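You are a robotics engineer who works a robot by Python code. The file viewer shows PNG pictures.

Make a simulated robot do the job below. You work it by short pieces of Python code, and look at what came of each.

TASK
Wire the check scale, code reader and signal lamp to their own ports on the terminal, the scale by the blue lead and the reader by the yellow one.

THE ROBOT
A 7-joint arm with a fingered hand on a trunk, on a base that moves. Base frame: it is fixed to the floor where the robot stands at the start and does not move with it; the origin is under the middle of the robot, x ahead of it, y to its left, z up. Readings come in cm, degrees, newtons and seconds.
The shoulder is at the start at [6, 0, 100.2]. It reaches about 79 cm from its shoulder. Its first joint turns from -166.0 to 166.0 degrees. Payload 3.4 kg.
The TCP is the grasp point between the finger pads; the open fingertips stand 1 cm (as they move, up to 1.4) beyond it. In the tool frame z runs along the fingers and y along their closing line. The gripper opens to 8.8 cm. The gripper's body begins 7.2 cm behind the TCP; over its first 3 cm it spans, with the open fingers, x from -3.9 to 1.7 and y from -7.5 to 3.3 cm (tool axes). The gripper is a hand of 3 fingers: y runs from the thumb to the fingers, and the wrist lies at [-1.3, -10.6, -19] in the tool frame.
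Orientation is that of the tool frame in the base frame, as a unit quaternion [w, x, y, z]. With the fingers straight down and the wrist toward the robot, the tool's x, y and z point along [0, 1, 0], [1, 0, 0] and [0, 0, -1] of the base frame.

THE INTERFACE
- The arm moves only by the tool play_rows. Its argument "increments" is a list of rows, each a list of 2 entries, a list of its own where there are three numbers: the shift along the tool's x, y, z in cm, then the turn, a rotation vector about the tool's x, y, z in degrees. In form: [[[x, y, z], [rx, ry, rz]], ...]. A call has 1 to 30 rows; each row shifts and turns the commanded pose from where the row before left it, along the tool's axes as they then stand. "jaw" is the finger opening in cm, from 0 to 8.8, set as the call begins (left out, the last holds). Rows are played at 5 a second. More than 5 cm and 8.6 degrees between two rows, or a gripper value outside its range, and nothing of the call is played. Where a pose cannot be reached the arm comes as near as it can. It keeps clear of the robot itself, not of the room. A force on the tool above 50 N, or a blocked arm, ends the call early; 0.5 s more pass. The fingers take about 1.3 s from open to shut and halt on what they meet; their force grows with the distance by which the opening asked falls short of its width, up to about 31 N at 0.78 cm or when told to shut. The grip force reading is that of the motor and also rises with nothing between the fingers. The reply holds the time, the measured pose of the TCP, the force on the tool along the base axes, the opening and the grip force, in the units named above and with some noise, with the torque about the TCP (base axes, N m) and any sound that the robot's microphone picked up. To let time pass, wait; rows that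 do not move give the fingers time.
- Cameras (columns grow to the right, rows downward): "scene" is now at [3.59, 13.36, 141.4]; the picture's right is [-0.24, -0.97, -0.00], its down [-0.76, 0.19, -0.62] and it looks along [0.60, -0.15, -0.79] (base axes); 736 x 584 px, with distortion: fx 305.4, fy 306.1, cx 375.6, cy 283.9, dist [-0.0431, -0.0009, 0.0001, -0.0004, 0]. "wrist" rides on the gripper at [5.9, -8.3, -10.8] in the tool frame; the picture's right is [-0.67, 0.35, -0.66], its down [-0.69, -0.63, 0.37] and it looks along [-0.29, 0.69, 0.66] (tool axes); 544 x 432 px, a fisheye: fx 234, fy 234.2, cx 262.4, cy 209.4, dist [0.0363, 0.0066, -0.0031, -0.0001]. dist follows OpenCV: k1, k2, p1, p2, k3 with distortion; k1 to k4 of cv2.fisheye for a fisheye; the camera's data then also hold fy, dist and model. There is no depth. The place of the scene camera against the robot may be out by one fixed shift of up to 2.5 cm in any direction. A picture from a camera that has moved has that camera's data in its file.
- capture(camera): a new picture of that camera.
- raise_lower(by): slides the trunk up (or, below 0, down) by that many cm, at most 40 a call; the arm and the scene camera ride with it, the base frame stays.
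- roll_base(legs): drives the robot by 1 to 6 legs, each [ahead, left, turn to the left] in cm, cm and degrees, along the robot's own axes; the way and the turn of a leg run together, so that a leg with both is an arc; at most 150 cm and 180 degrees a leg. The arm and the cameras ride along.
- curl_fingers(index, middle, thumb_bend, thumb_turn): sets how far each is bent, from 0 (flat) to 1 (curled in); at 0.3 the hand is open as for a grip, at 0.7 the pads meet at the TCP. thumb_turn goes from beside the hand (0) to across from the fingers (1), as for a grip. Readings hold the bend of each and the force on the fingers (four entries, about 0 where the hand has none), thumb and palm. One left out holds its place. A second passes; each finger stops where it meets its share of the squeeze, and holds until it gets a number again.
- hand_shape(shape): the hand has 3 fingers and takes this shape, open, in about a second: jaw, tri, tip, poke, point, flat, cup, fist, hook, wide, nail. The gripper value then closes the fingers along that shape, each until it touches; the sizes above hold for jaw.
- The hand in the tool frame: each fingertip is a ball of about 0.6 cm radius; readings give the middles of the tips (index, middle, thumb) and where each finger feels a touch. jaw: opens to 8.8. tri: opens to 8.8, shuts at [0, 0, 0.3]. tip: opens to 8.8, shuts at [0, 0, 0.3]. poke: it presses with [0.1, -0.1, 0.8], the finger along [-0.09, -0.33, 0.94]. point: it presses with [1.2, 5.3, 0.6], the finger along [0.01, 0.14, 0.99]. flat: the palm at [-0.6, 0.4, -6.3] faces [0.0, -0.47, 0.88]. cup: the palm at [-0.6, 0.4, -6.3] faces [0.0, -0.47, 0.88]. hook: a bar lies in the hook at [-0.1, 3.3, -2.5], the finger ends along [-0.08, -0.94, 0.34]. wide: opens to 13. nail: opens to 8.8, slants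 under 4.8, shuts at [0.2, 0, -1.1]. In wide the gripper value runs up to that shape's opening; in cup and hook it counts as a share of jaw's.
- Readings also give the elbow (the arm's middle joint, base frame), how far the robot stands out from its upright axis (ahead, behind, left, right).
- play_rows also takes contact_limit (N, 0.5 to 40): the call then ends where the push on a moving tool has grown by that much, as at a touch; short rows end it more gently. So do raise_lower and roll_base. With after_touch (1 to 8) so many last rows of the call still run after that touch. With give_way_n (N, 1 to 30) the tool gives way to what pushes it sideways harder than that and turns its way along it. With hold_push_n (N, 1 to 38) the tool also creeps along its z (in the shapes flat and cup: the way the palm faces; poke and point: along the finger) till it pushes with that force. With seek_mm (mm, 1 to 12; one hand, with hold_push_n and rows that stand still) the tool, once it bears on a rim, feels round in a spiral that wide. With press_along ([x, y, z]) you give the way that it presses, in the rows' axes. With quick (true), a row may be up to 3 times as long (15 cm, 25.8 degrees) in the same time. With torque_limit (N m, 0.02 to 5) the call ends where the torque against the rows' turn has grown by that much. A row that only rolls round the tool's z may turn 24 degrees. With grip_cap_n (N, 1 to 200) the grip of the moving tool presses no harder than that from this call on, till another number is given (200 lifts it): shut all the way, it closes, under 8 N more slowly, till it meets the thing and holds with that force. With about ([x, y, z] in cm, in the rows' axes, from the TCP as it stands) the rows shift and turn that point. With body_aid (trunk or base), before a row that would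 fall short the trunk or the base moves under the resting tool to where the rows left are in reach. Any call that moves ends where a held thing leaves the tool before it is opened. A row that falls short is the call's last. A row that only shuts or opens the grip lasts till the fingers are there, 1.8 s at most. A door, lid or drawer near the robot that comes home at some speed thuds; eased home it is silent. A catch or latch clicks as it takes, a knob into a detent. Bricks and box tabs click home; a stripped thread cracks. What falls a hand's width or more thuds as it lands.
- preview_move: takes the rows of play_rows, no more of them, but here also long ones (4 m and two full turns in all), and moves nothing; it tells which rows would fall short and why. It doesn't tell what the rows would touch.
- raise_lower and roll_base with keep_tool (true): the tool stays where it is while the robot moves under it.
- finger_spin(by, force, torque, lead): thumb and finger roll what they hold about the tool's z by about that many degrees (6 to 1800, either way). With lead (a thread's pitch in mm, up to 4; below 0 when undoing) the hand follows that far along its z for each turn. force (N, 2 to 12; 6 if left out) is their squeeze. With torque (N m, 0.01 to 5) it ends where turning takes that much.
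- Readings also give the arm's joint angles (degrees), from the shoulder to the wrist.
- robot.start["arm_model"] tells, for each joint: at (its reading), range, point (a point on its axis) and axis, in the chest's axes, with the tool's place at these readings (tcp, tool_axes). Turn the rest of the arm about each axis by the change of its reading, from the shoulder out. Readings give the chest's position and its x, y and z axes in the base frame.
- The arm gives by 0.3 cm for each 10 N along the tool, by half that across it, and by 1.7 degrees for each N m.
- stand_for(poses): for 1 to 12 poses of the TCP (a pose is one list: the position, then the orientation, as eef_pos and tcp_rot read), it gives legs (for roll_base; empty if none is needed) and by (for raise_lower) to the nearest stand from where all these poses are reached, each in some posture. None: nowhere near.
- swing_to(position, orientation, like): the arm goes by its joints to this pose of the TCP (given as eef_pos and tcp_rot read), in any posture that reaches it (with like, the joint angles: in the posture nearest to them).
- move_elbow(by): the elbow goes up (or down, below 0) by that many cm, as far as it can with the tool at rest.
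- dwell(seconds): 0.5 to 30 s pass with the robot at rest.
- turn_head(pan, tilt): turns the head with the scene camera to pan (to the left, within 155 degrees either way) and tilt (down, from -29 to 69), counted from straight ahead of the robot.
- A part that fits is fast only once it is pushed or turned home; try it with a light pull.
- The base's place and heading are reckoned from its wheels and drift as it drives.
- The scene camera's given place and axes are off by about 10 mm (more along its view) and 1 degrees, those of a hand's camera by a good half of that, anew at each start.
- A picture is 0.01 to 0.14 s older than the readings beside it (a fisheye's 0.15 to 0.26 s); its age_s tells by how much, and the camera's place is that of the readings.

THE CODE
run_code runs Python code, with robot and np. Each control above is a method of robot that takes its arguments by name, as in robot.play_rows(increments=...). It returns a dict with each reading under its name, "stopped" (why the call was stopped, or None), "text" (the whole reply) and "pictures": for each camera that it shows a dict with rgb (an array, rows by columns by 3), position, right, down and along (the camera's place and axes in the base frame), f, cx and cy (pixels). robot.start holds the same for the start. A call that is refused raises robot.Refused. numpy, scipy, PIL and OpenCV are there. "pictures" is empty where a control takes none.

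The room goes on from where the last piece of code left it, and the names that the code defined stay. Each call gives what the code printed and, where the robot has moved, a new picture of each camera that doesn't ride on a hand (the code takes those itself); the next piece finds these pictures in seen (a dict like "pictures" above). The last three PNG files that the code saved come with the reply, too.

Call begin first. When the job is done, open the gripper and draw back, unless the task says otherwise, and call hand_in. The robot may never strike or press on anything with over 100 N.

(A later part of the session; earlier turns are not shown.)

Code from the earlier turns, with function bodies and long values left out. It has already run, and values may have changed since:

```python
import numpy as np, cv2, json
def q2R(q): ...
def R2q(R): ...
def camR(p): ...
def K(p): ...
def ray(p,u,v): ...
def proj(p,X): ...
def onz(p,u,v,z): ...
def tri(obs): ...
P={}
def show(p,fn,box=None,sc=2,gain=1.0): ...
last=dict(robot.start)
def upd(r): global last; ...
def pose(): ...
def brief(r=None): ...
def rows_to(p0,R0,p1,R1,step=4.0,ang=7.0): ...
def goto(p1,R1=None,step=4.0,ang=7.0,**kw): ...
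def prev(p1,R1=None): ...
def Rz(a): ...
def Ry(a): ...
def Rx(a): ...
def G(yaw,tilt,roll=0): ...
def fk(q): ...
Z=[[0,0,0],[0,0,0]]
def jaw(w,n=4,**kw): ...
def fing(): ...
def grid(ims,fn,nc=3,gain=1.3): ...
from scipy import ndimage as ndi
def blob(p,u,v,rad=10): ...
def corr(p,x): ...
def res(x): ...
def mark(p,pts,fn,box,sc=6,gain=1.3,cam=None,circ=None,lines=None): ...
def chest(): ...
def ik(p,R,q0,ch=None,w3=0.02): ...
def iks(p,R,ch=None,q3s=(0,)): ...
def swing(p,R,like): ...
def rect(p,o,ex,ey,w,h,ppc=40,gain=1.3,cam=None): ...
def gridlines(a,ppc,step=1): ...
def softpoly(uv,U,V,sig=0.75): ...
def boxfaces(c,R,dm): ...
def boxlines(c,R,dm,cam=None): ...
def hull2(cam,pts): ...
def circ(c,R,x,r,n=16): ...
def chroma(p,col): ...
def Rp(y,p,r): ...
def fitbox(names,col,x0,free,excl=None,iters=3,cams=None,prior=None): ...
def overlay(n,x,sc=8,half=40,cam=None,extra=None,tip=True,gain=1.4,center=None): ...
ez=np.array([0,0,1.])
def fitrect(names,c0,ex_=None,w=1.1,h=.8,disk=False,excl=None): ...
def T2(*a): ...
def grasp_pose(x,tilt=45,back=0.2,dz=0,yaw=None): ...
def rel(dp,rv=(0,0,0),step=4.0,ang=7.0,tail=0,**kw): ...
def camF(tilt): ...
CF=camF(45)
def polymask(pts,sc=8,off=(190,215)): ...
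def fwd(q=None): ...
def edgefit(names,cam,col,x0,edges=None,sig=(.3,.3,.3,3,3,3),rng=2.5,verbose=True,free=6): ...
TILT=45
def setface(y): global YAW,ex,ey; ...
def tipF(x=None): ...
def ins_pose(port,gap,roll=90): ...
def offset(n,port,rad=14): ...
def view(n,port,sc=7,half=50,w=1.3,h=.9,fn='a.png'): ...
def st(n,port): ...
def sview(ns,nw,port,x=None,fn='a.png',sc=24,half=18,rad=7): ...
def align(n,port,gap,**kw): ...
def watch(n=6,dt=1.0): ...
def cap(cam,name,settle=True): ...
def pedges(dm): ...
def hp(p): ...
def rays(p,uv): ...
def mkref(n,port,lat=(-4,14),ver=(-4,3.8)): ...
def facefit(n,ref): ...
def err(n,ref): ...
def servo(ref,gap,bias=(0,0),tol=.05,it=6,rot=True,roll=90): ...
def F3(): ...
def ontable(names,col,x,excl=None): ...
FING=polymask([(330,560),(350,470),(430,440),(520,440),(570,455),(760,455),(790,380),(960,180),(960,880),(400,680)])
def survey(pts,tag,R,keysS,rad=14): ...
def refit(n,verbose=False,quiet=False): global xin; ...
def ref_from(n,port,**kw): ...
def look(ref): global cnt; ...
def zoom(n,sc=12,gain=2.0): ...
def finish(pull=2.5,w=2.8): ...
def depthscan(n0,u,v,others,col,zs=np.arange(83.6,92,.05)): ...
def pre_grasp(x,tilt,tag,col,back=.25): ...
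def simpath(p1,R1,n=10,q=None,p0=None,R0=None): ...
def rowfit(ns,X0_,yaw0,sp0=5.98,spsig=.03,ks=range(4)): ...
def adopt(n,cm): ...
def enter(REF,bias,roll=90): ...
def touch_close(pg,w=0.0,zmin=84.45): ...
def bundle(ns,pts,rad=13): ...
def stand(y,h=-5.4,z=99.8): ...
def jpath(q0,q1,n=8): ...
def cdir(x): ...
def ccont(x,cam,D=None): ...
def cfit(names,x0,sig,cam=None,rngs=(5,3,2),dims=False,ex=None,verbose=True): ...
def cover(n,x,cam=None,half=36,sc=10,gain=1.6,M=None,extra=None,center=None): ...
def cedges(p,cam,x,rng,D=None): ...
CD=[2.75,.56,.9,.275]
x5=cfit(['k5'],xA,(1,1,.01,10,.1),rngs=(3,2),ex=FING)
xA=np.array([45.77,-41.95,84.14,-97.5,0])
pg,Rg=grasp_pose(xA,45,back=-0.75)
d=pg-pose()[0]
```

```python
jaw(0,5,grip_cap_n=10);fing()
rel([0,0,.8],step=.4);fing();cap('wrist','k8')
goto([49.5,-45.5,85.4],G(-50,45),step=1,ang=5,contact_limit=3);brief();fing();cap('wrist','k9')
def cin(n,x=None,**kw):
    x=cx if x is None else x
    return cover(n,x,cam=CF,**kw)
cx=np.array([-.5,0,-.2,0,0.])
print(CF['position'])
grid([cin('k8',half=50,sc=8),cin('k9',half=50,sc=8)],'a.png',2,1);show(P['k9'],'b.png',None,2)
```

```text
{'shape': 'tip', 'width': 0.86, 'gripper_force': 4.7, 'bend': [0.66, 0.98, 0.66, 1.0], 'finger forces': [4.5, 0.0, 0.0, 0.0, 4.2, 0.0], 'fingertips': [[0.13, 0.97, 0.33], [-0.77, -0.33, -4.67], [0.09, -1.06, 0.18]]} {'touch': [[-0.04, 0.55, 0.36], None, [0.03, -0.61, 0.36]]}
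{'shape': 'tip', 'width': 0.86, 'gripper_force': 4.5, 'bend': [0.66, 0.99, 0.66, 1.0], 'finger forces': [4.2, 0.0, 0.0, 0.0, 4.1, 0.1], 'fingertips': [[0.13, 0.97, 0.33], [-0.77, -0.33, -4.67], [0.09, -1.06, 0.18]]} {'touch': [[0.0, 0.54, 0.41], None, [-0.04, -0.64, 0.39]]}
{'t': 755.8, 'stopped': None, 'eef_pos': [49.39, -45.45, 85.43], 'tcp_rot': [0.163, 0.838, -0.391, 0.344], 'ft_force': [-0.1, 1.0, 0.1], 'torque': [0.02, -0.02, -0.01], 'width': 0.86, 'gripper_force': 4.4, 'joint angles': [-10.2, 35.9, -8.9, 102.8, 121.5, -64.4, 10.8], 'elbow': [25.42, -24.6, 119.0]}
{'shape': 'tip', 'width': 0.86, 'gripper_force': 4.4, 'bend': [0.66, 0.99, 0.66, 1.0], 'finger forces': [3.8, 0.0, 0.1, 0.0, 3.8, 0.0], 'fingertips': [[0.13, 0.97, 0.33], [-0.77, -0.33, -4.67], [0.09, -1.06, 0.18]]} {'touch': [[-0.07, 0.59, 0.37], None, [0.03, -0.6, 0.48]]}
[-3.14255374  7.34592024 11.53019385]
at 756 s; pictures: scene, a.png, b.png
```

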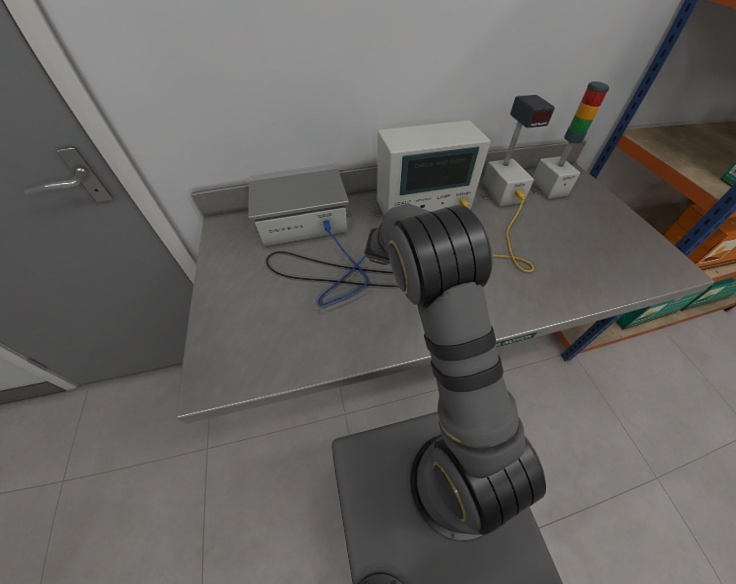

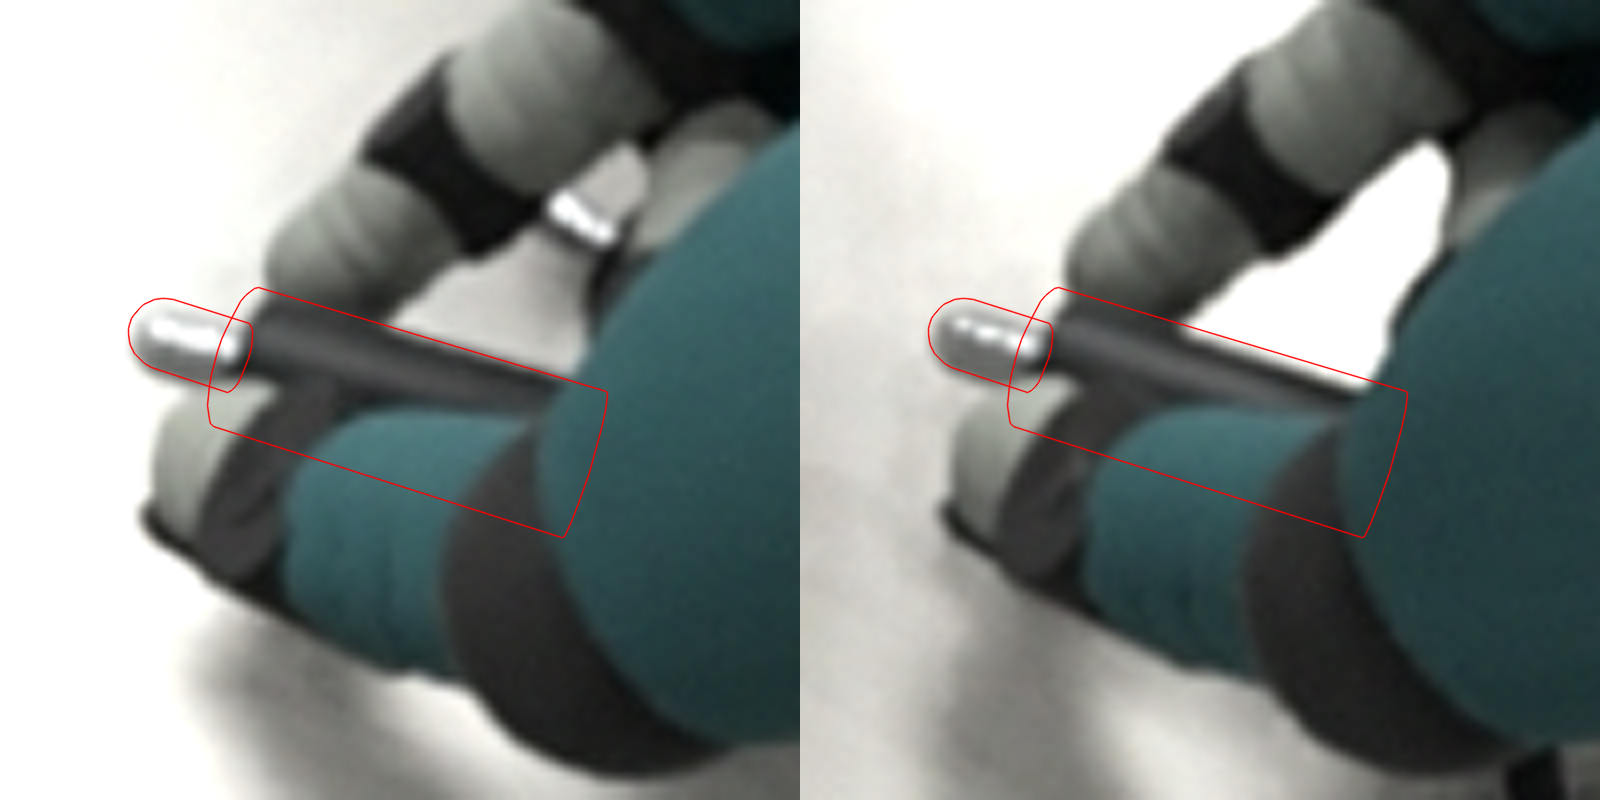

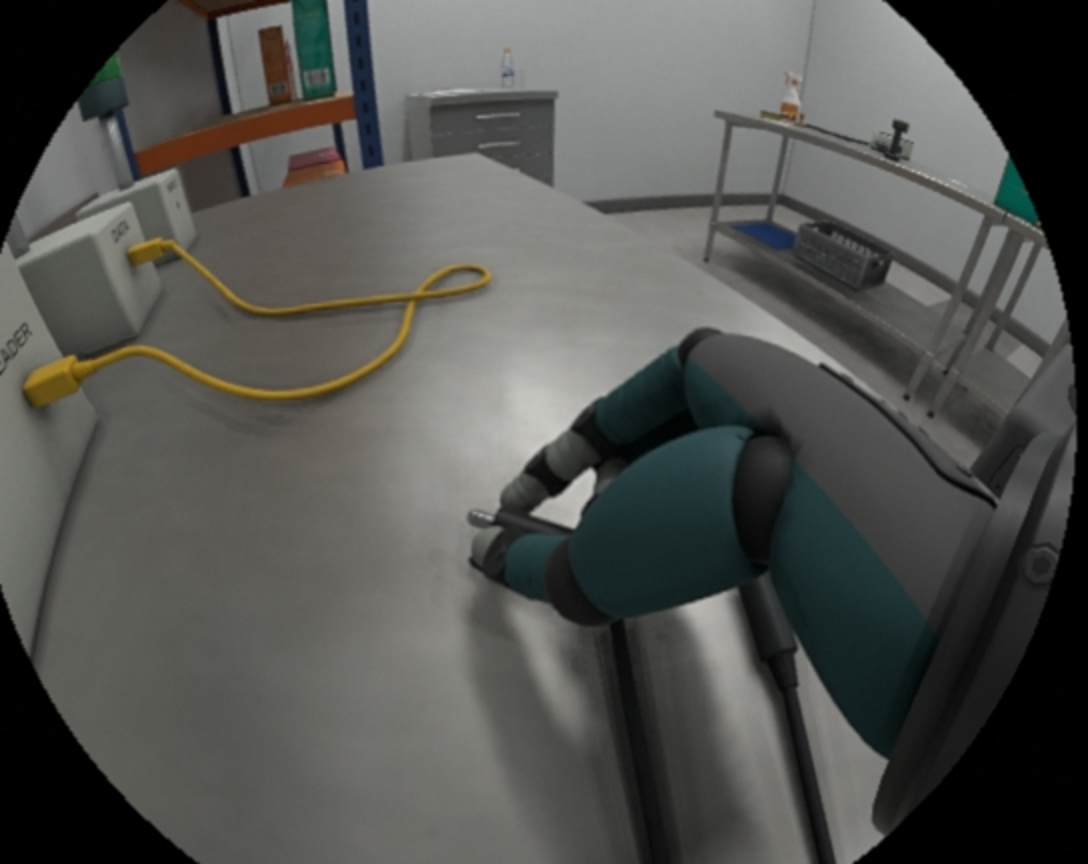

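```python
goto([49.5,-45.5,84.62],G(-50,45),step=.15,contact_limit=2);brief()
jaw(1.7,5);fing();cap('wrist','k10')
p=P['k10'];RF=p['Rt']@G(0,TILT).T;c=p['tcp']+RF@cx[:3]
x10=cfit(['k10'],[c[0],c[1],84.14,-50,0],(1,1,.01,15,.1),rngs=(5,3,2),ex=FING)
grid([cover('k10',x10,half=50,sc=8,M=cfit.M[0][1])],'a.png',1,1)
```

```text
{'t': 757.9, 'stopped': None, 'eef_pos': [49.55, -45.5, 84.76], 'tcp_rot': [0.16, 0.836, -0.392, 0.349], 'ft_force': [-0.3, 0.1, 0.0], 'torque': [-0.01, -0.01, -0.01], 'width': 0.86, 'gripper_force': 4.1, 'joint angles': [-10.0, 37.1, -8.9, 102.7, 121.2, -63.3, 12.3], 'elbow': [25.9, -24.8, 118.45]}
{'shape': 'tip', 'width': 1.56, 'gripper_force': 0.0, 'bend': [0.61, 0.93, 0.63, 1.0], 'finger forces': [0.0, 0.0, 0.1, 0.1, 0.0, 0.0], 'fingertips': [[-0.09, 1.44, 0.38], [-0.74, -0.33, -3.98], [-0.01, -1.43, 0.28]]} {}
cfit [ 49.34 -44.97  84.14 -66.1    0.  ] [2.75 0.56 0.9  0.28] n [12] rms px 0.76
at 760 s; pictures: scene, a.png
```

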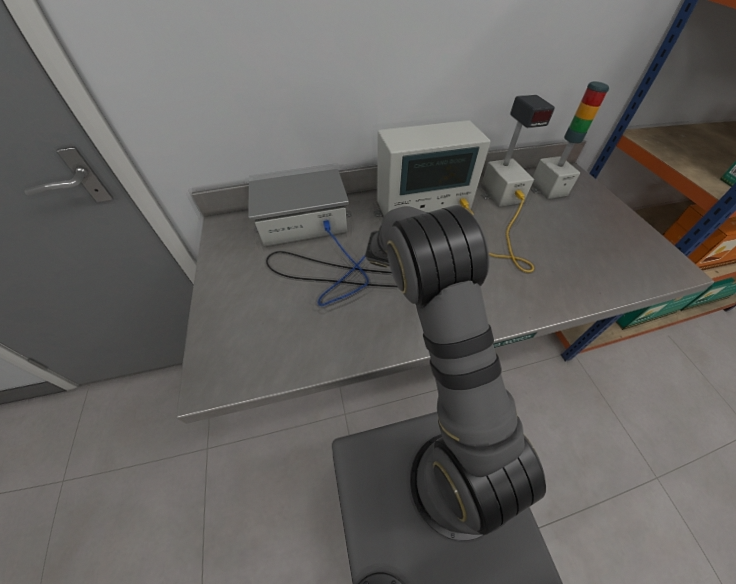

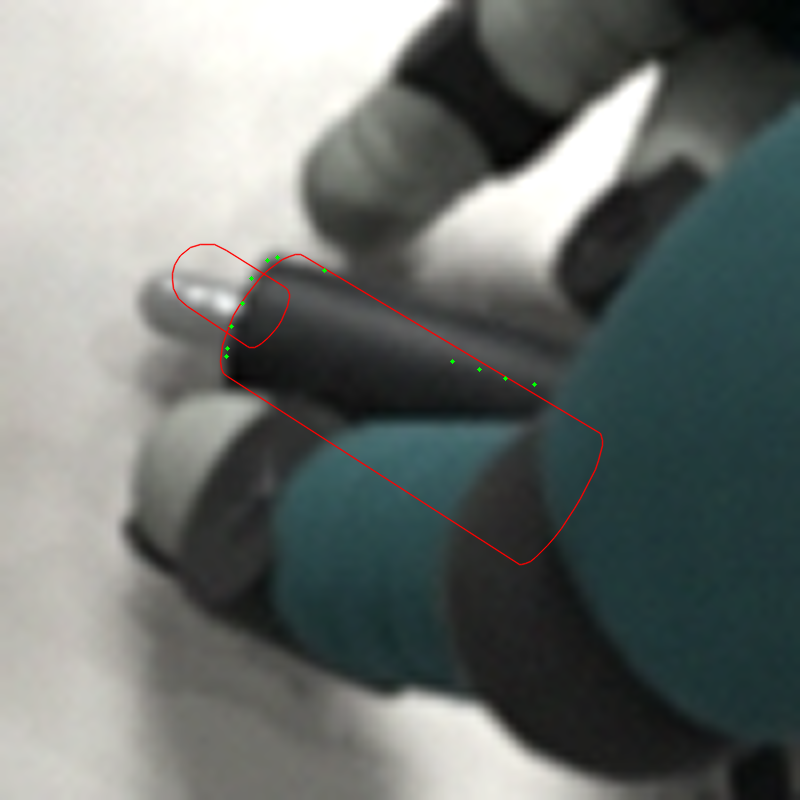

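```python
d=Rz(-51)[:,0];p0=pose()[0]
goto(np.r_[(p0-d*1.2)[:2],84.72],G(-51,45),step=.3,contact_limit=2);brief()
rel([0,0,84.58-pose()[0][2]],step=.05,contact_limit=1.5,tail=2);brief()
jaw(0,8,grip_cap_n=5);fing();cap('wrist','k11')
jaw(0,5,grip_cap_n=200);fing()
rel([0,0,1.5],step=.4);cap('wrist','k12');fing()
cx=np.array([.6,0,-.25,0,0.])
grid([cin('k11',half=50,sc=8),cin('k12',half=50,sc=8)],'a.png',2,1)
```

```text
{'t': 762.0, 'stopped': None, 'eef_pos': [48.69, -44.68, 84.61], 'tcp_rot': [0.162, 0.836, -0.396, 0.344], 'ft_force': [-0.2, 0.6, 0.5], 'torque': [0.0, -0.02, 0.01], 'width': 1.56, 'gripper_force': 0.0, 'joint angles': [-10.9, 36.1, -8.4, 104.3, 121.9, -64.4, 13.1], 'elbow': [25.4, -24.41, 118.67]}
{'t': 762.8, 'stopped': None, 'eef_pos': [48.68, -44.68, 84.62], 'tcp_rot': [0.162, 0.836, -0.396, 0.344], 'ft_force': [-0.3, 1.4, -0.2], 'torque': [0.0, -0.02, 0.0], 'width': 1.56, 'gripper_force': 0.1, 'joint angles': [-10.9, 36.1, -8.4, 104.3, 121.9, -64.4, 13.1], 'elbow': [25.6, -24.48, 118.49]}
{'shape': 'tip', 'width': 0.44, 'gripper_force': 5.2, 'bend': [0.67, 0.99, 0.67, 1.0], 'finger forces': [5.9, 0.0, 0.1, 0.0, 6.0, 0.1], 'fingertips': [[0.16, 0.84, 0.39], [-0.77, -0.16, -4.71], [-0.07, -1.14, 0.32]]} {'touch': [[0.01, 0.53, 0.4], None, [-0.1, -0.67, 0.45]]}
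{'shape': 'tip', 'width': 0.17, 'gripper_force': 31.3, 'bend': [0.71, 1.0, 0.68, 1.0], 'finger forces': [27.9, 0.0, 0.1, 0.1, 27.5, 0.0], 'fingertips': [[0.2, 0.44, 0.28], [-0.74, -0.22, -4.84], [0.26, -0.54, 0.11]]} {'touch': [[-0.22, 0.45, 0.58], None, [-0.11, -0.56, 0.52]]}
STOP stopped in row 4: the held thing left the tool; the commanded pose is now the measured one
{'shape': 'tip', 'width': 0.12, 'gripper_force': 0.1, 'bend': [0.72, 0.94, 0.8, 1.0], 'finger forces': [0.1, 0.0, 0.0, 0.0, 0.0, 0.0], 'fingertips': [[0.18, -0.09, 0.18], [-0.73, -0.24, -4.08], [1.04, 0.15, -0.09]]} {}
at 768 s; pictures: scene, a.png
```

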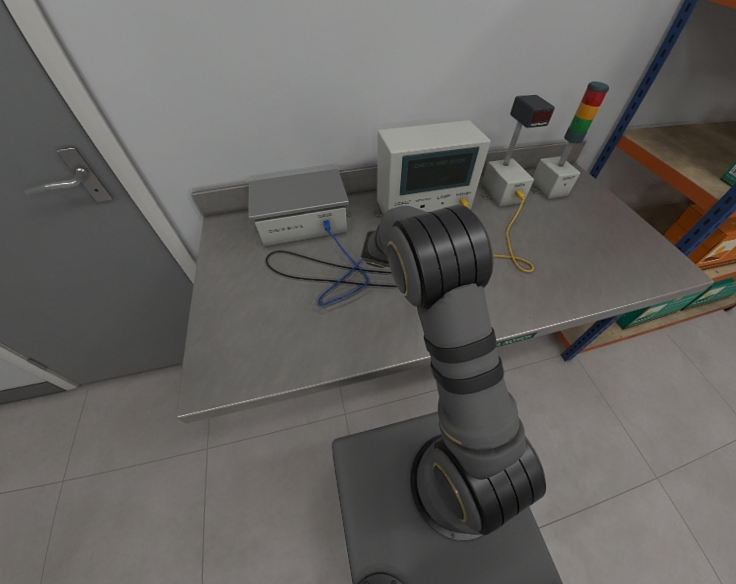

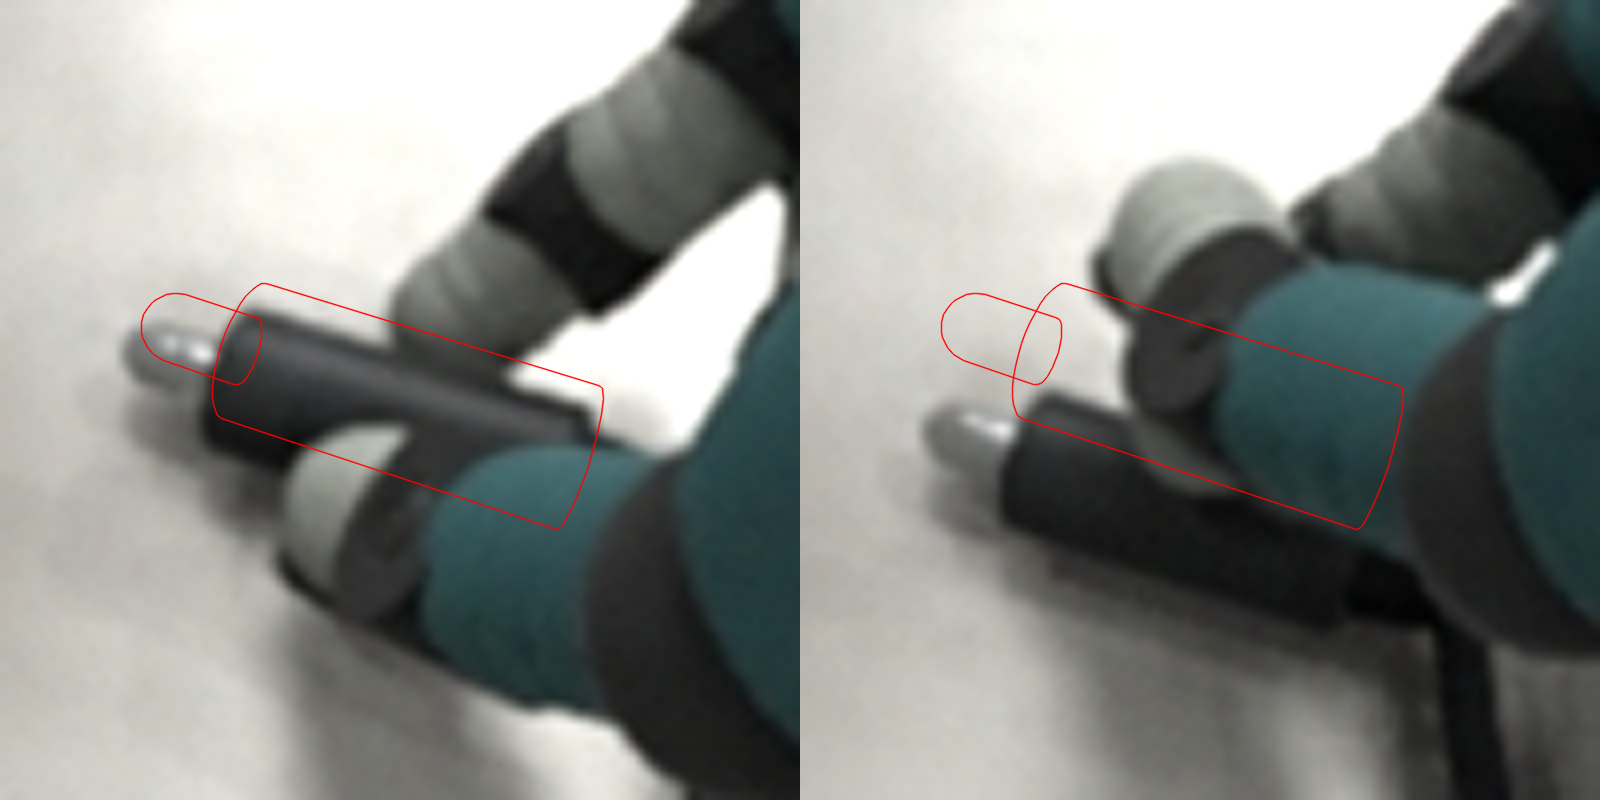

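```python
rel([0,0,1.2],step=.6);jaw(2.1,6,grip_cap_n=5);brief();fing()
d=Rz(-51)[:,0];p0=pose()[0]
rel(-d*2.5+Rz(-51)[:,1]*-1.0+ez*.5,step=1);cap('wrist','k13')
x13=cfit(['k13'],[49.1,-45.1,84.14,-51,0],(1,1,.01,6,.1),rngs=(4,3,2),ex=FING)
grid([cover('k13',x13,half=50,sc=8,M=cfit.M[0][1])],'a.png',1,1)
```

```text
{'t': 771.6, 'stopped': None, 'eef_pos': [48.91, -44.79, 86.62], 'tcp_rot': [0.163, 0.835, -0.397, 0.345], 'ft_force': [-0.3, 0.1, 0.5], 'torque': [0.02, -0.02, 0.0], 'width': 2.04, 'gripper_force': 0.1, 'joint angles': [-10.7, 33.2, -8.2, 104.6, 122.2, -65.9, 11.0], 'elbow': [24.62, -24.65, 119.65]}
{'shape': 'tip', 'width': 2.04, 'gripper_force': 0.1, 'bend': [0.6, 0.93, 0.6, 1.0], 'finger forces': [0.0, 0.0, 0.0, 0.0, 0.0, 0.2], 'fingertips': [[0.03, 1.59, 0.35], [-0.71, -0.29, -4.0], [0.0, -1.71, 0.18]]} {}
cfit [ 49.89 -44.68  84.14 -51.94  -0.  ] [2.75 0.56 0.9  0.28] n [22] rms px 0.79
at 773 s; pictures: scene, a.png
```

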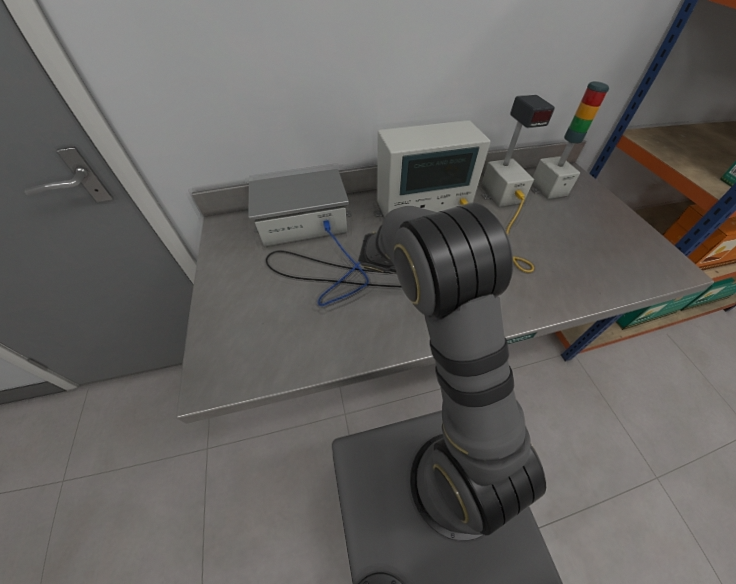

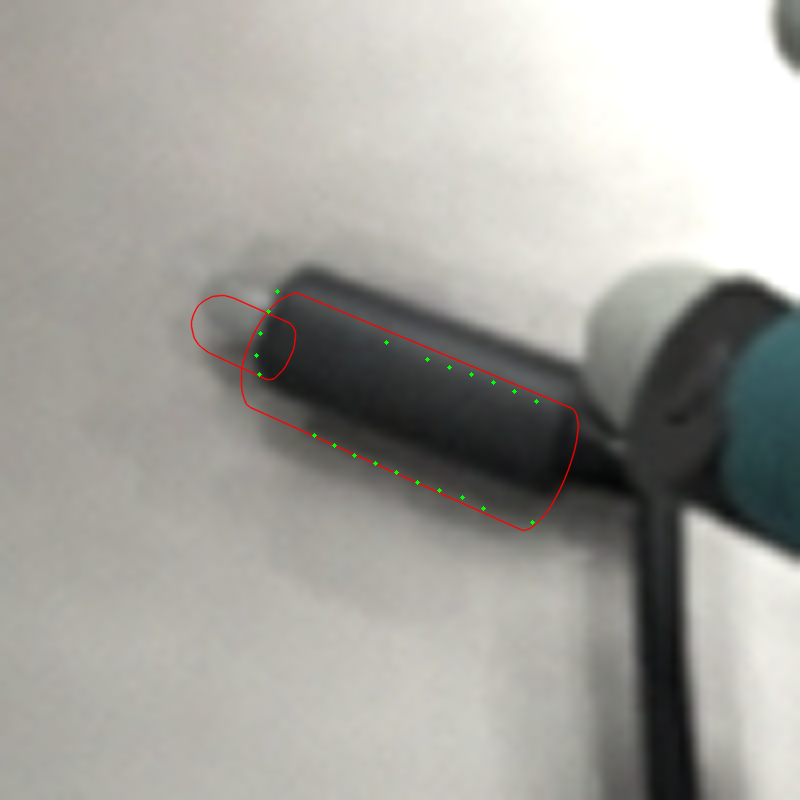

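```python
def cedges(p,cam,x,rng,D=None):
    lum=p['rgb'].astype(float).mean(2);X,N,K=ccont(x,cam,D);uv=proj(cam,X);n2=proj(cam,X+.05*N)-uv;n2/=np.linalg.norm(n2,axis=1)[:,None]
    s=np.arange(-rng-2.5,rng+2.51,.1);M=[]
    for i in range(len(X)):
        if cedges.table and n2[i,1]>.5: continue
        t=np.array([-n2[i,1],n2[i,0]]);q=uv[i]+s[None,:,None]*n2[i]+np.array([-.7,0,.7])[:,None,None]*t
        pr=np.maximum(ndi.map_coordinates(lum,[q[...,1],q[...,0]],order=3,mode='nearest').mean(0),3)
        g=ndi.gaussian_filter1d(np.sqrt(pr),5,order=1,mode='nearest')*10;g[np.abs(s)>rng]=0;k=g.argmax()
        if abs(s[k])>rng-.15 or g[k]<.6: continue
        lo,hi=pr[k-18],pr[k+22]
        if hi<max(lo*1.4+4,cedges.hi): continue
        seg=pr[k-18:k+23];j=np.argmax(seg>(lo+hi)/2*.5+.5*np.sqrt(lo*hi))
        M.append((i,uv[i]+s[k-18+j]*n2[i],n2[i],K[i]))
    return M
cedges.table=True;cedges.hi=65
x13=cfit(['k13'],[49.67,-44.86,84.14,-51,0],(1,1,.01,6,.1),rngs=(4,3,2),ex=FING);im=cover('k13',x13,half=50,sc=8,M=cfit.M[0][1])
def cgrasp(x,back=.45,w=2.6):
    jaw(w,4);pg,Rg=grasp_pose(x,45,back=back)
    goto(pg+[0,0,2.5],Rg,step=1.5,contact_limit=4);goto(pg+[0,0,1.0],Rg,step=.5,contact_limit=3);return pg,Rg
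pg,Rg=cgrasp(x13);cap('wrist','k14')
x14=cfit(['k14'],x13,(1,1,.01,3,.1),rngs=(4,3,2),ex=FING);grid([im,cover('k14',x14,half=50,sc=8,M=cfit.M[0][1])],'a.png',2,1)
pg,Rg=grasp_pose((x13+x14)/2,45,back=.45);d=pg-pose()[0];d[2]=84.75-pose()[0][2];rel(d,step=.2,contact_limit=2)
def st(): print(np.round(last['eef_pos'],2),'F',last.get('mean force'),'ff',last['finger forces'][0],last['finger forces'][4],'tips',last['fingertips'][0],last['fingertips'][2],'touch',last.get('touch'),'w',last['width'],last['gripper_force'])
for i in range(6):
    rel([0,0,-.1],tail=3);st()
    if last['mean force'][2]>2.5: break
```

```text
cfit [ 49.64 -44.93  84.14 -49.84  -0.  ] [2.75 0.56 0.9  0.28] n [18] rms px 0.16
cfit [ 49.47 -44.88  84.14 -49.21  -0.  ] [2.75 0.56 0.9  0.28] n [15] rms px 0.1
[ 49.06 -44.45  84.64] F [0.23, 0.42, 0.08] ff 0.1 0.0 tips [-0.03, 1.92, 0.4] [0.0, -1.96, 0.18] touch None w 2.58 0.1
[ 49.2  -44.42  84.59] F [-0.1, 0.31, 0.05] ff 0.0 0.0 tips [-0.03, 1.92, 0.4] [0.0, -1.96, 0.18] touch None w 2.58 0.2
[ 49.17 -44.39  84.53] F [0.26, -0.07, 0.35] ff 0.0 0.4 tips [-0.03, 1.92, 0.4] [0.0, -1.96, 0.18] touch [None, None, [-0.51, -2.1, 0.89]] w 2.58 0.0
[ 49.17 -44.25  84.4 ] F [-0.2, -0.37, 2.74] ff 0.2 3.3 tips [-0.03, 1.92, 0.4] [0.12, -1.9, 0.37] touch [None, None, [-0.36, -2.14, 0.93]] w 2.35 0.0
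at 783 s; pictures: scene, a.png
```

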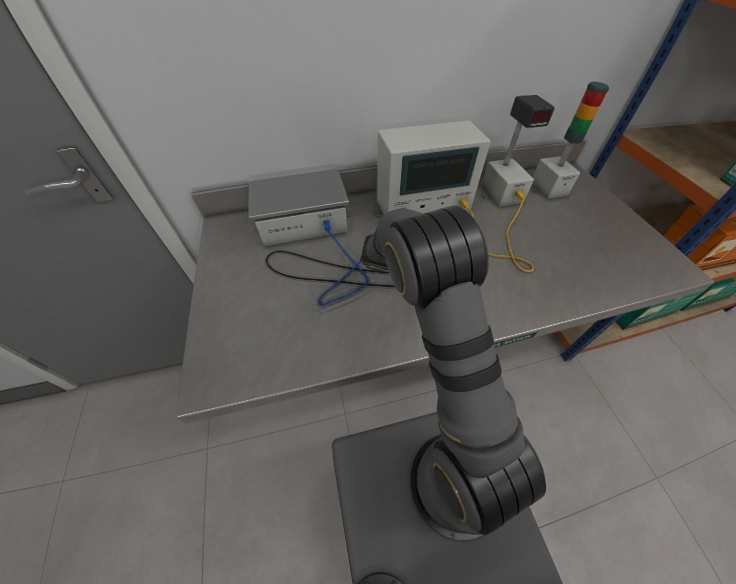

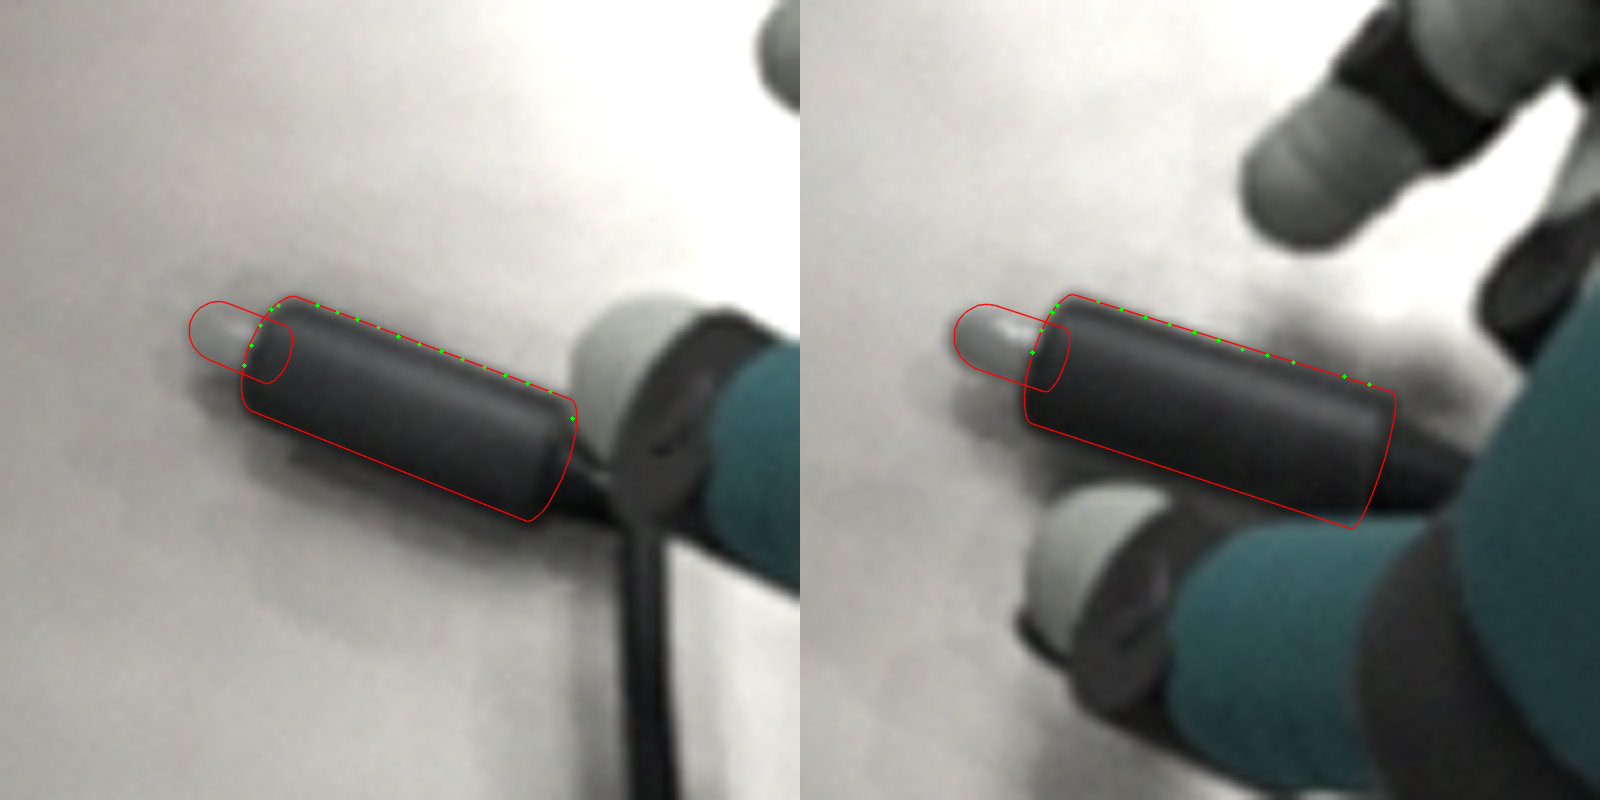

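```python
e=pg-pose()[0];print(e.round(2))
rel([0,0,-.05],tail=3);st()
jaw(0,12,grip_cap_n=5);st();jaw(0,4,grip_cap_n=7);st();cap('wrist','k15')
jaw(0,4,grip_cap_n=10);st()
rel([0,0,.6],step=.2,tail=3);st();cap('wrist','k16');st()
cx=np.array([.7,0,-.3,0,0.])
grid([cin('k15',half=50,sc=8),cin('k16',half=50,sc=8)],'a.png',2,1)
```

```text
[-0.08 -0.11 -0.06]
[ 49.18 -44.29  84.39] F [-0.04, 0.19, 2.92] ff 0.6 2.4 tips [0.02, 1.86, 0.24] [-0.03, -1.95, 0.2] touch [[-0.42, 1.95, 0.96], None, [-0.4, -2.03, 0.85]] w 2.6 0.1
[ 49.17 -44.28  84.38] F [-0.3, 0.11, 2.91] ff 6.2 7.3 tips [0.05, 0.74, 0.38] [0.19, -1.34, 0.29] touch [[0.01, 0.37, 0.53], None, [0.0, -0.91, 0.37]] w 0.33 4.8
[ 49.19 -44.27  84.38] F [-0.23, 0.41, 2.76] ff 7.6 8.8 tips [0.05, 0.74, 0.38] [0.19, -1.34, 0.29] touch [[-0.05, 0.3, 0.41], None, [-0.04, -0.89, 0.45]] w 0.38 6.9
[ 49.19 -44.29  84.38] F [-0.25, 0.04, 3.18] ff 11.4 10.4 tips [0.05, 0.74, 0.38] [0.09, -1.18, 0.28] touch [[-0.05, 0.42, 0.49], None, [0.1, -0.85, 0.3]] w 0.4 10.2
[ 49.18 -44.31  84.87] F [0.05, -0.22, 0.08] ff 4.9 4.5 tips [0.09, 0.78, 0.4] [0.09, -1.18, 0.28] touch [[0.03, 0.4, 0.49], None, [0.06, -0.83, 0.37]] w 0.38 5.0
[ 49.18 -44.31  84.87] F [0.08, 0.12, 0.26] ff 4.9 4.6 tips [0.09, 0.78, 0.4] [0.09, -1.18, 0.28] touch [[0.06, 0.31, 0.54], None, [0.0, -0.76, 0.37]] w 0.38 4.6
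at 790 s; pictures: scene, a.png
```

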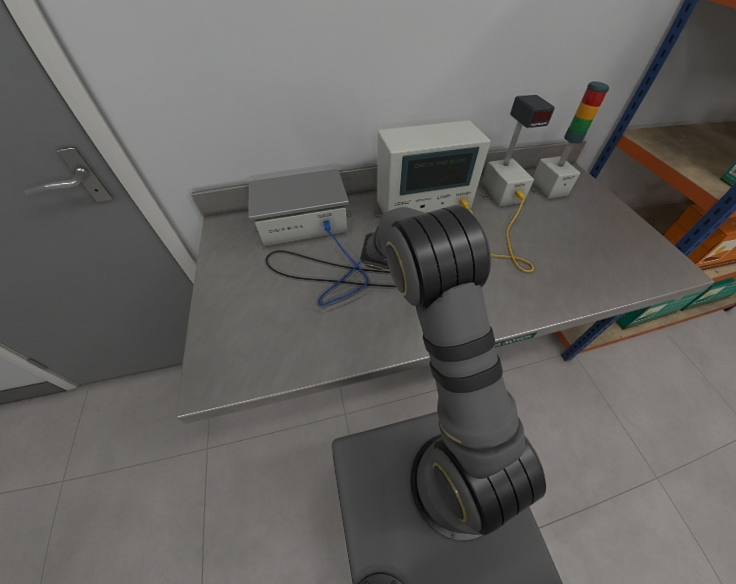

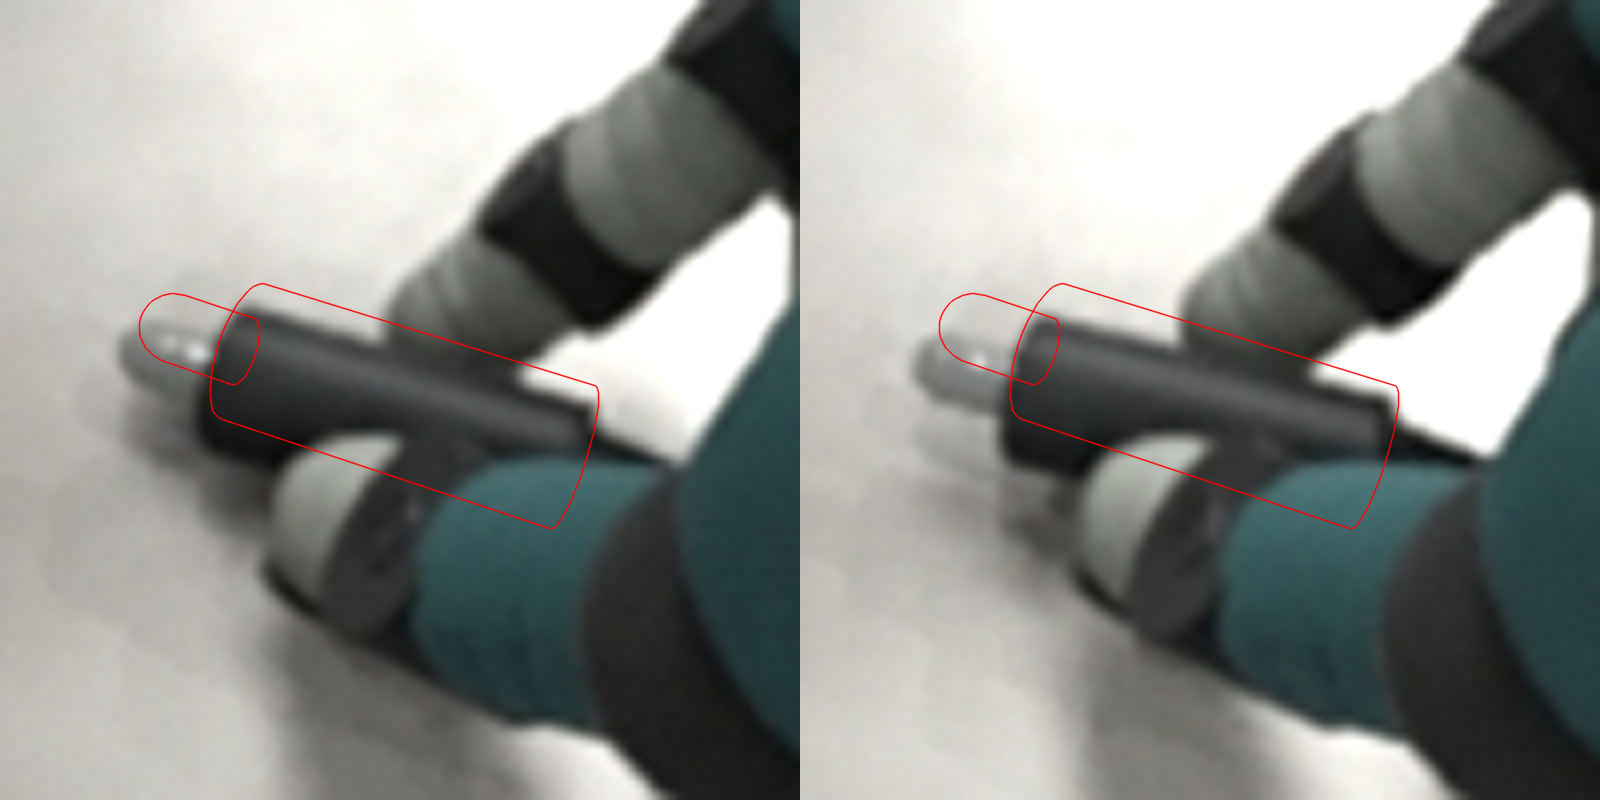

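```python
def touchy(k=4):
    T=[]
    for i in range(k):
        r=jaw(0,1) if False else upd(robot.play_rows(increments=[Z]));t=r.get('touch')
        if t and t[0] and t[2]: T.append([t[0],t[2]])
    T=np.array(T).mean(0);return T
def crefit(n,T=None,quiet=False):
    global cx
    if T is not None: crefit.y=-(T[0,1]+T[1,1])/2
    y=crefit.y;x=cx.copy();los=x[:3]-CF['position'];x[:3]+=los*(y-x[1])/los[1]
    cedges.table=False
    x1=cfit([n],x,(.4,.02,.4,2,5),cam=CF,rngs=(4,2.5),ex=CEX,verbose=False);x1[1]=y
    cx=cfit([n],x1,(.3,.02,.3,1.5,4),cam=CF,rngs=(2,1.5),ex=CEX,verbose=False)
    if not quiet: print('plug',cx.round(2),'tip',ctip().round(2),'n',len(cfit.M[0][1]),'rms',round(cfit.rms,2))
    return cx
def ctip(x=None):
    x=cx if x is None else x;return x[:3]+cdir(x)*(CD[0]/2+CD[2])
CEX=np.zeros((432,544),np.uint8)
u,v=proj(CF,cx[:3])[0].astype(int);print(u,v)
f=lambda a,b:(u-50+a/8,v-50+b/8)
for poly in([(250,470),(300,420),(700,430),(800,300),(800,800),(250,800)],[(370,200),(540,200),(540,410),(370,370)]):
    cv2.fillPoly(CEX,[np.round([f(*q) for q in poly]).astype(np.int32)],1)
CEX=CEX>0
rel([0,0,3],step=.6,contact_limit=3);T=touchy();print(T.round(2));cap('wrist','k17');st()
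cx=np.array([.8,.22,-.43,0,-2.]);crefit('k17',T)
grid([cin('k17',half=50,sc=8,M=cfit.M[0][1])],'a.png',1,1)
q=simpath(np.array([60,-52.5,89.]),G(-5,45),5)
for y in(-25,-35,-45,-60): print(y,end=' ');iks(np.array([65.5,-53,89]),G(-5,45),stand(y))
```

```text
249 262
[[ 0.1   0.41  0.51]
 [ 0.12 -0.78  0.4 ]]
[ 49.17 -44.49  87.88] F [-0.02, -0.09, -0.07] ff 4.8 4.6 tips [0.14, 0.71, 0.4] [0.22, -1.18, 0.25] touch [[0.11, 0.39, 0.47], None, [0.04, -0.84, 0.4]] w 0.39 4.7
plug [ 0.72  0.19 -0.32  1.16 -0.64] tip [ 3.    0.24 -0.35] n 15 rms 0.39
[ -7.4  30.1  -7.4 105.9 114.6 -59.3   6.1] 0.0 dir [ 0.76 -0.65  0.  ] wrist [ 47. -29. 101.] cam [ 54. -38. 100.]
[ -3.9  29.4  -7.4 106.6 107.3 -51.    3.2] 0.0 dir [ 0.85 -0.53  0.  ] wrist [ 47. -31. 101.] cam [ 55. -40. 100.]
[  0.2  29.4  -7.4 106.1  99.7 -42.    0.6] 0.0 dir [ 0.92 -0.39  0.  ] wrist [ 47. -34. 101.] cam [ 56. -41. 100.]
[  4.7  30.2  -7.4 104.1  91.9 -32.5  -1.4] 0.0 dir [ 0.97 -0.24  0.  ] wrist [ 47. -37. 101.] cam [ 57. -43. 100.]
[  9.5  32.2  -7.4 100.3  83.9 -22.4  -2.6] 0.0 dir [ 1.   -0.09  0.  ] wrist [ 47. -41. 102.] cam [ 58. -45. 101.]
-25    0 [[13, 42, 0, 82, -82, 26, 159], [13, 42, 0, 82, 98, -26, -20], [-20, 56, -52, 82, -164, -10, -87]]
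-35    0 [[1, 40, 0, 87, -80, 36, 166], [1, 40, 0, 87, 99, -36, -13], [-39, 60, -62, 87, -164, -16, -74]]
-45    0 [[-10, 41, 0, 84, 105, -46, -11], [-53, 65, -68, 84, -164, -27, -63], [-10, 41, 0, 84, -74, 46, 168]]
-60    0 [[-27, 52, 0, 65, 116, -62, -14], [-61, 74, -71, 65, -164, -48, -50], [-27, 52, 0, 65, -63, 62, 165]]
at 794 s; pictures: scene, a.png
```

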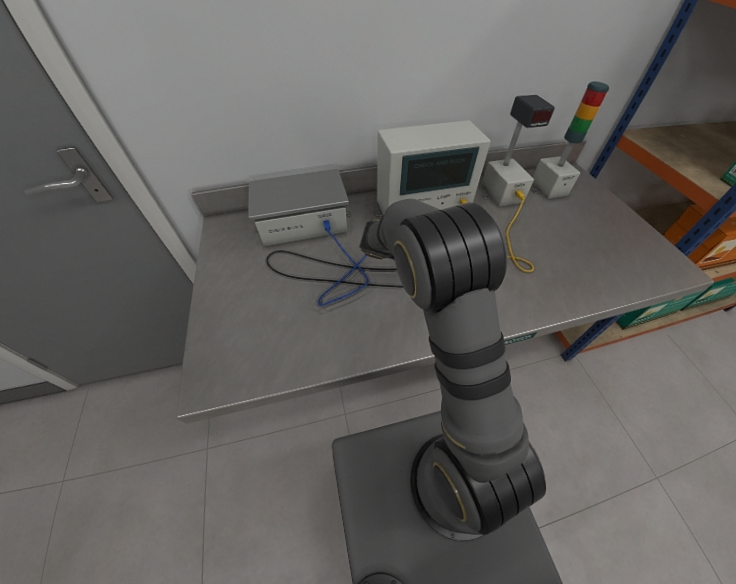

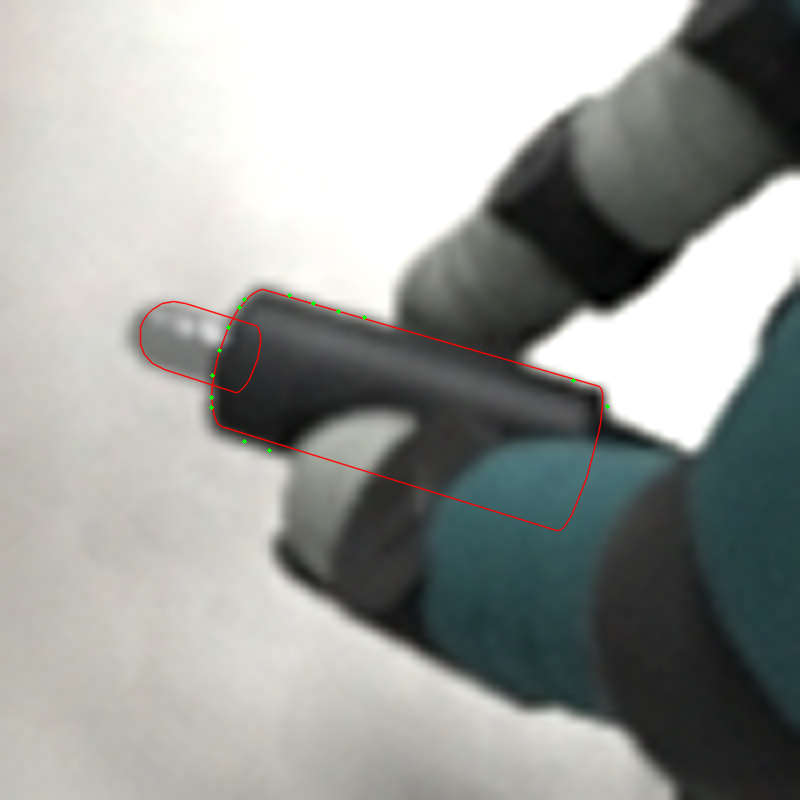

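```python
CD=[2.75,.585,.95,.275]
goto([58,-51,89],G(-5,45),step=1.2,ang=4,contact_limit=3);brief();st()
cap('wrist','l0');crefit('l0');show(P['l0'],'a.png',None,2)
```

```text
{'t': 798.6, 'stopped': None, 'eef_pos': [58.06, -50.87, 88.93], 'tcp_rot': [0.015, 0.924, -0.041, 0.38], 'ft_force': [0.7, -0.5, -0.5], 'torque': [0.05, 0.02, -0.01], 'width': 0.39, 'gripper_force': 4.8, 'joint angles': [1.6, 28.9, -14.9, 106.8, 81.4, -21.1, 3.4], 'elbow': [22.68, -28.35, 120.78]}
[ 58.06 -50.87  88.93] F None ff 4.5 4.3 tips [0.14, 0.71, 0.4] [0.22, -1.18, 0.25] touch [[0.09, 0.33, 0.45], None, [0.13, -0.78, 0.32]] w 0.39 4.8
plug [ 0.76  0.19 -0.44  1.3   1.1 ] tip [ 3.09  0.24 -0.4 ] n 13 rms 0.13
at 799 s; pictures: scene, a.png
```

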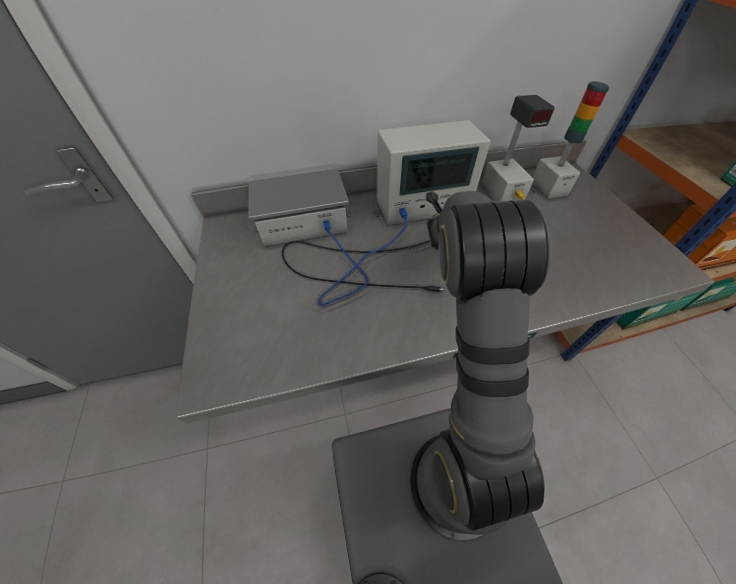

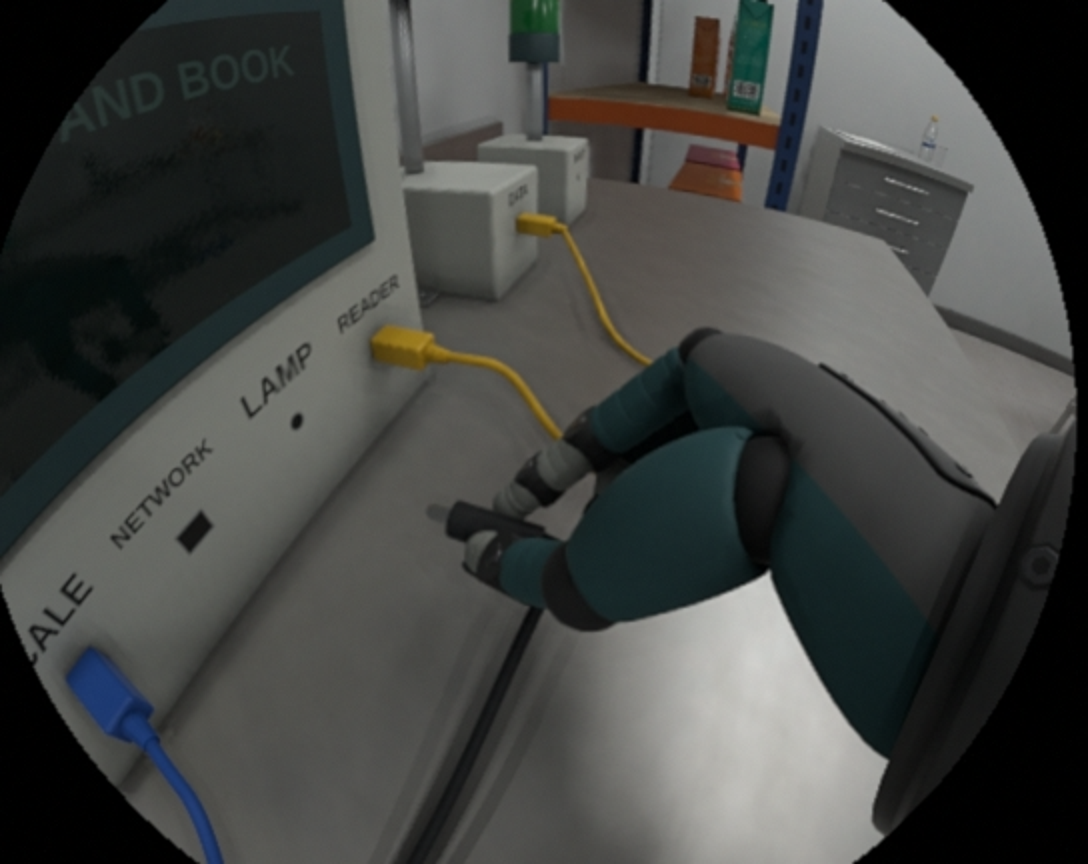

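```python
R0=G(-5,45)
o2=survey([[61,-47.5,89],[59.5,-56,94],[61.5,-52.5,91.5],[62,-52,87.3]],'m',R0,{'lamp':np.array([68.1,-53.2,88.55]),'net':np.array([68.6,-47.25,88.55])},rad=12)
ns=['l0','m0','m1','m2','m3']
row,cm=rowfit(ns,o2['net'],-5.0,ks=(0,1));st()
```

```text
lamp m0 [ 0.5 -1.2] 23
   lamp m1 [-1.7 -0.7] 25
   lamp m2 [-1.  -1.3] 27
   lamp m3 [-1.3 -0.8] 44
lamp [ 68.1  -53.15  88.73] [0.09, 0.06, 0.03, 0.05]
   net m0 [-0.6 -1.1] 147
   net m1 [-3.  -0.1] 116
   net m2 [-2.4 -0.9] 149
   net m3 [-3.5  0.2] 258
net [ 68.61 -47.15  88.79] [0.09, 0.06, 0.04, 0.07]
row [ 68.61 -47.15  88.77  -5.34   5.98] 10 0.4
[ 0.   -0.03  0.08  0.02  0.01 -0.  ]
[ 61.88 -51.71  87.4 ] F [-0.01, 0.19, -0.2] ff 4.2 4.1 tips [0.13, 0.58, 0.43] [0.17, -1.17, 0.29] touch [[-0.03, 0.33, 0.45], None, [0.01, -0.86, 0.37]] w 0.41 4.2
at 813 s; pictures: scene, a.png
```

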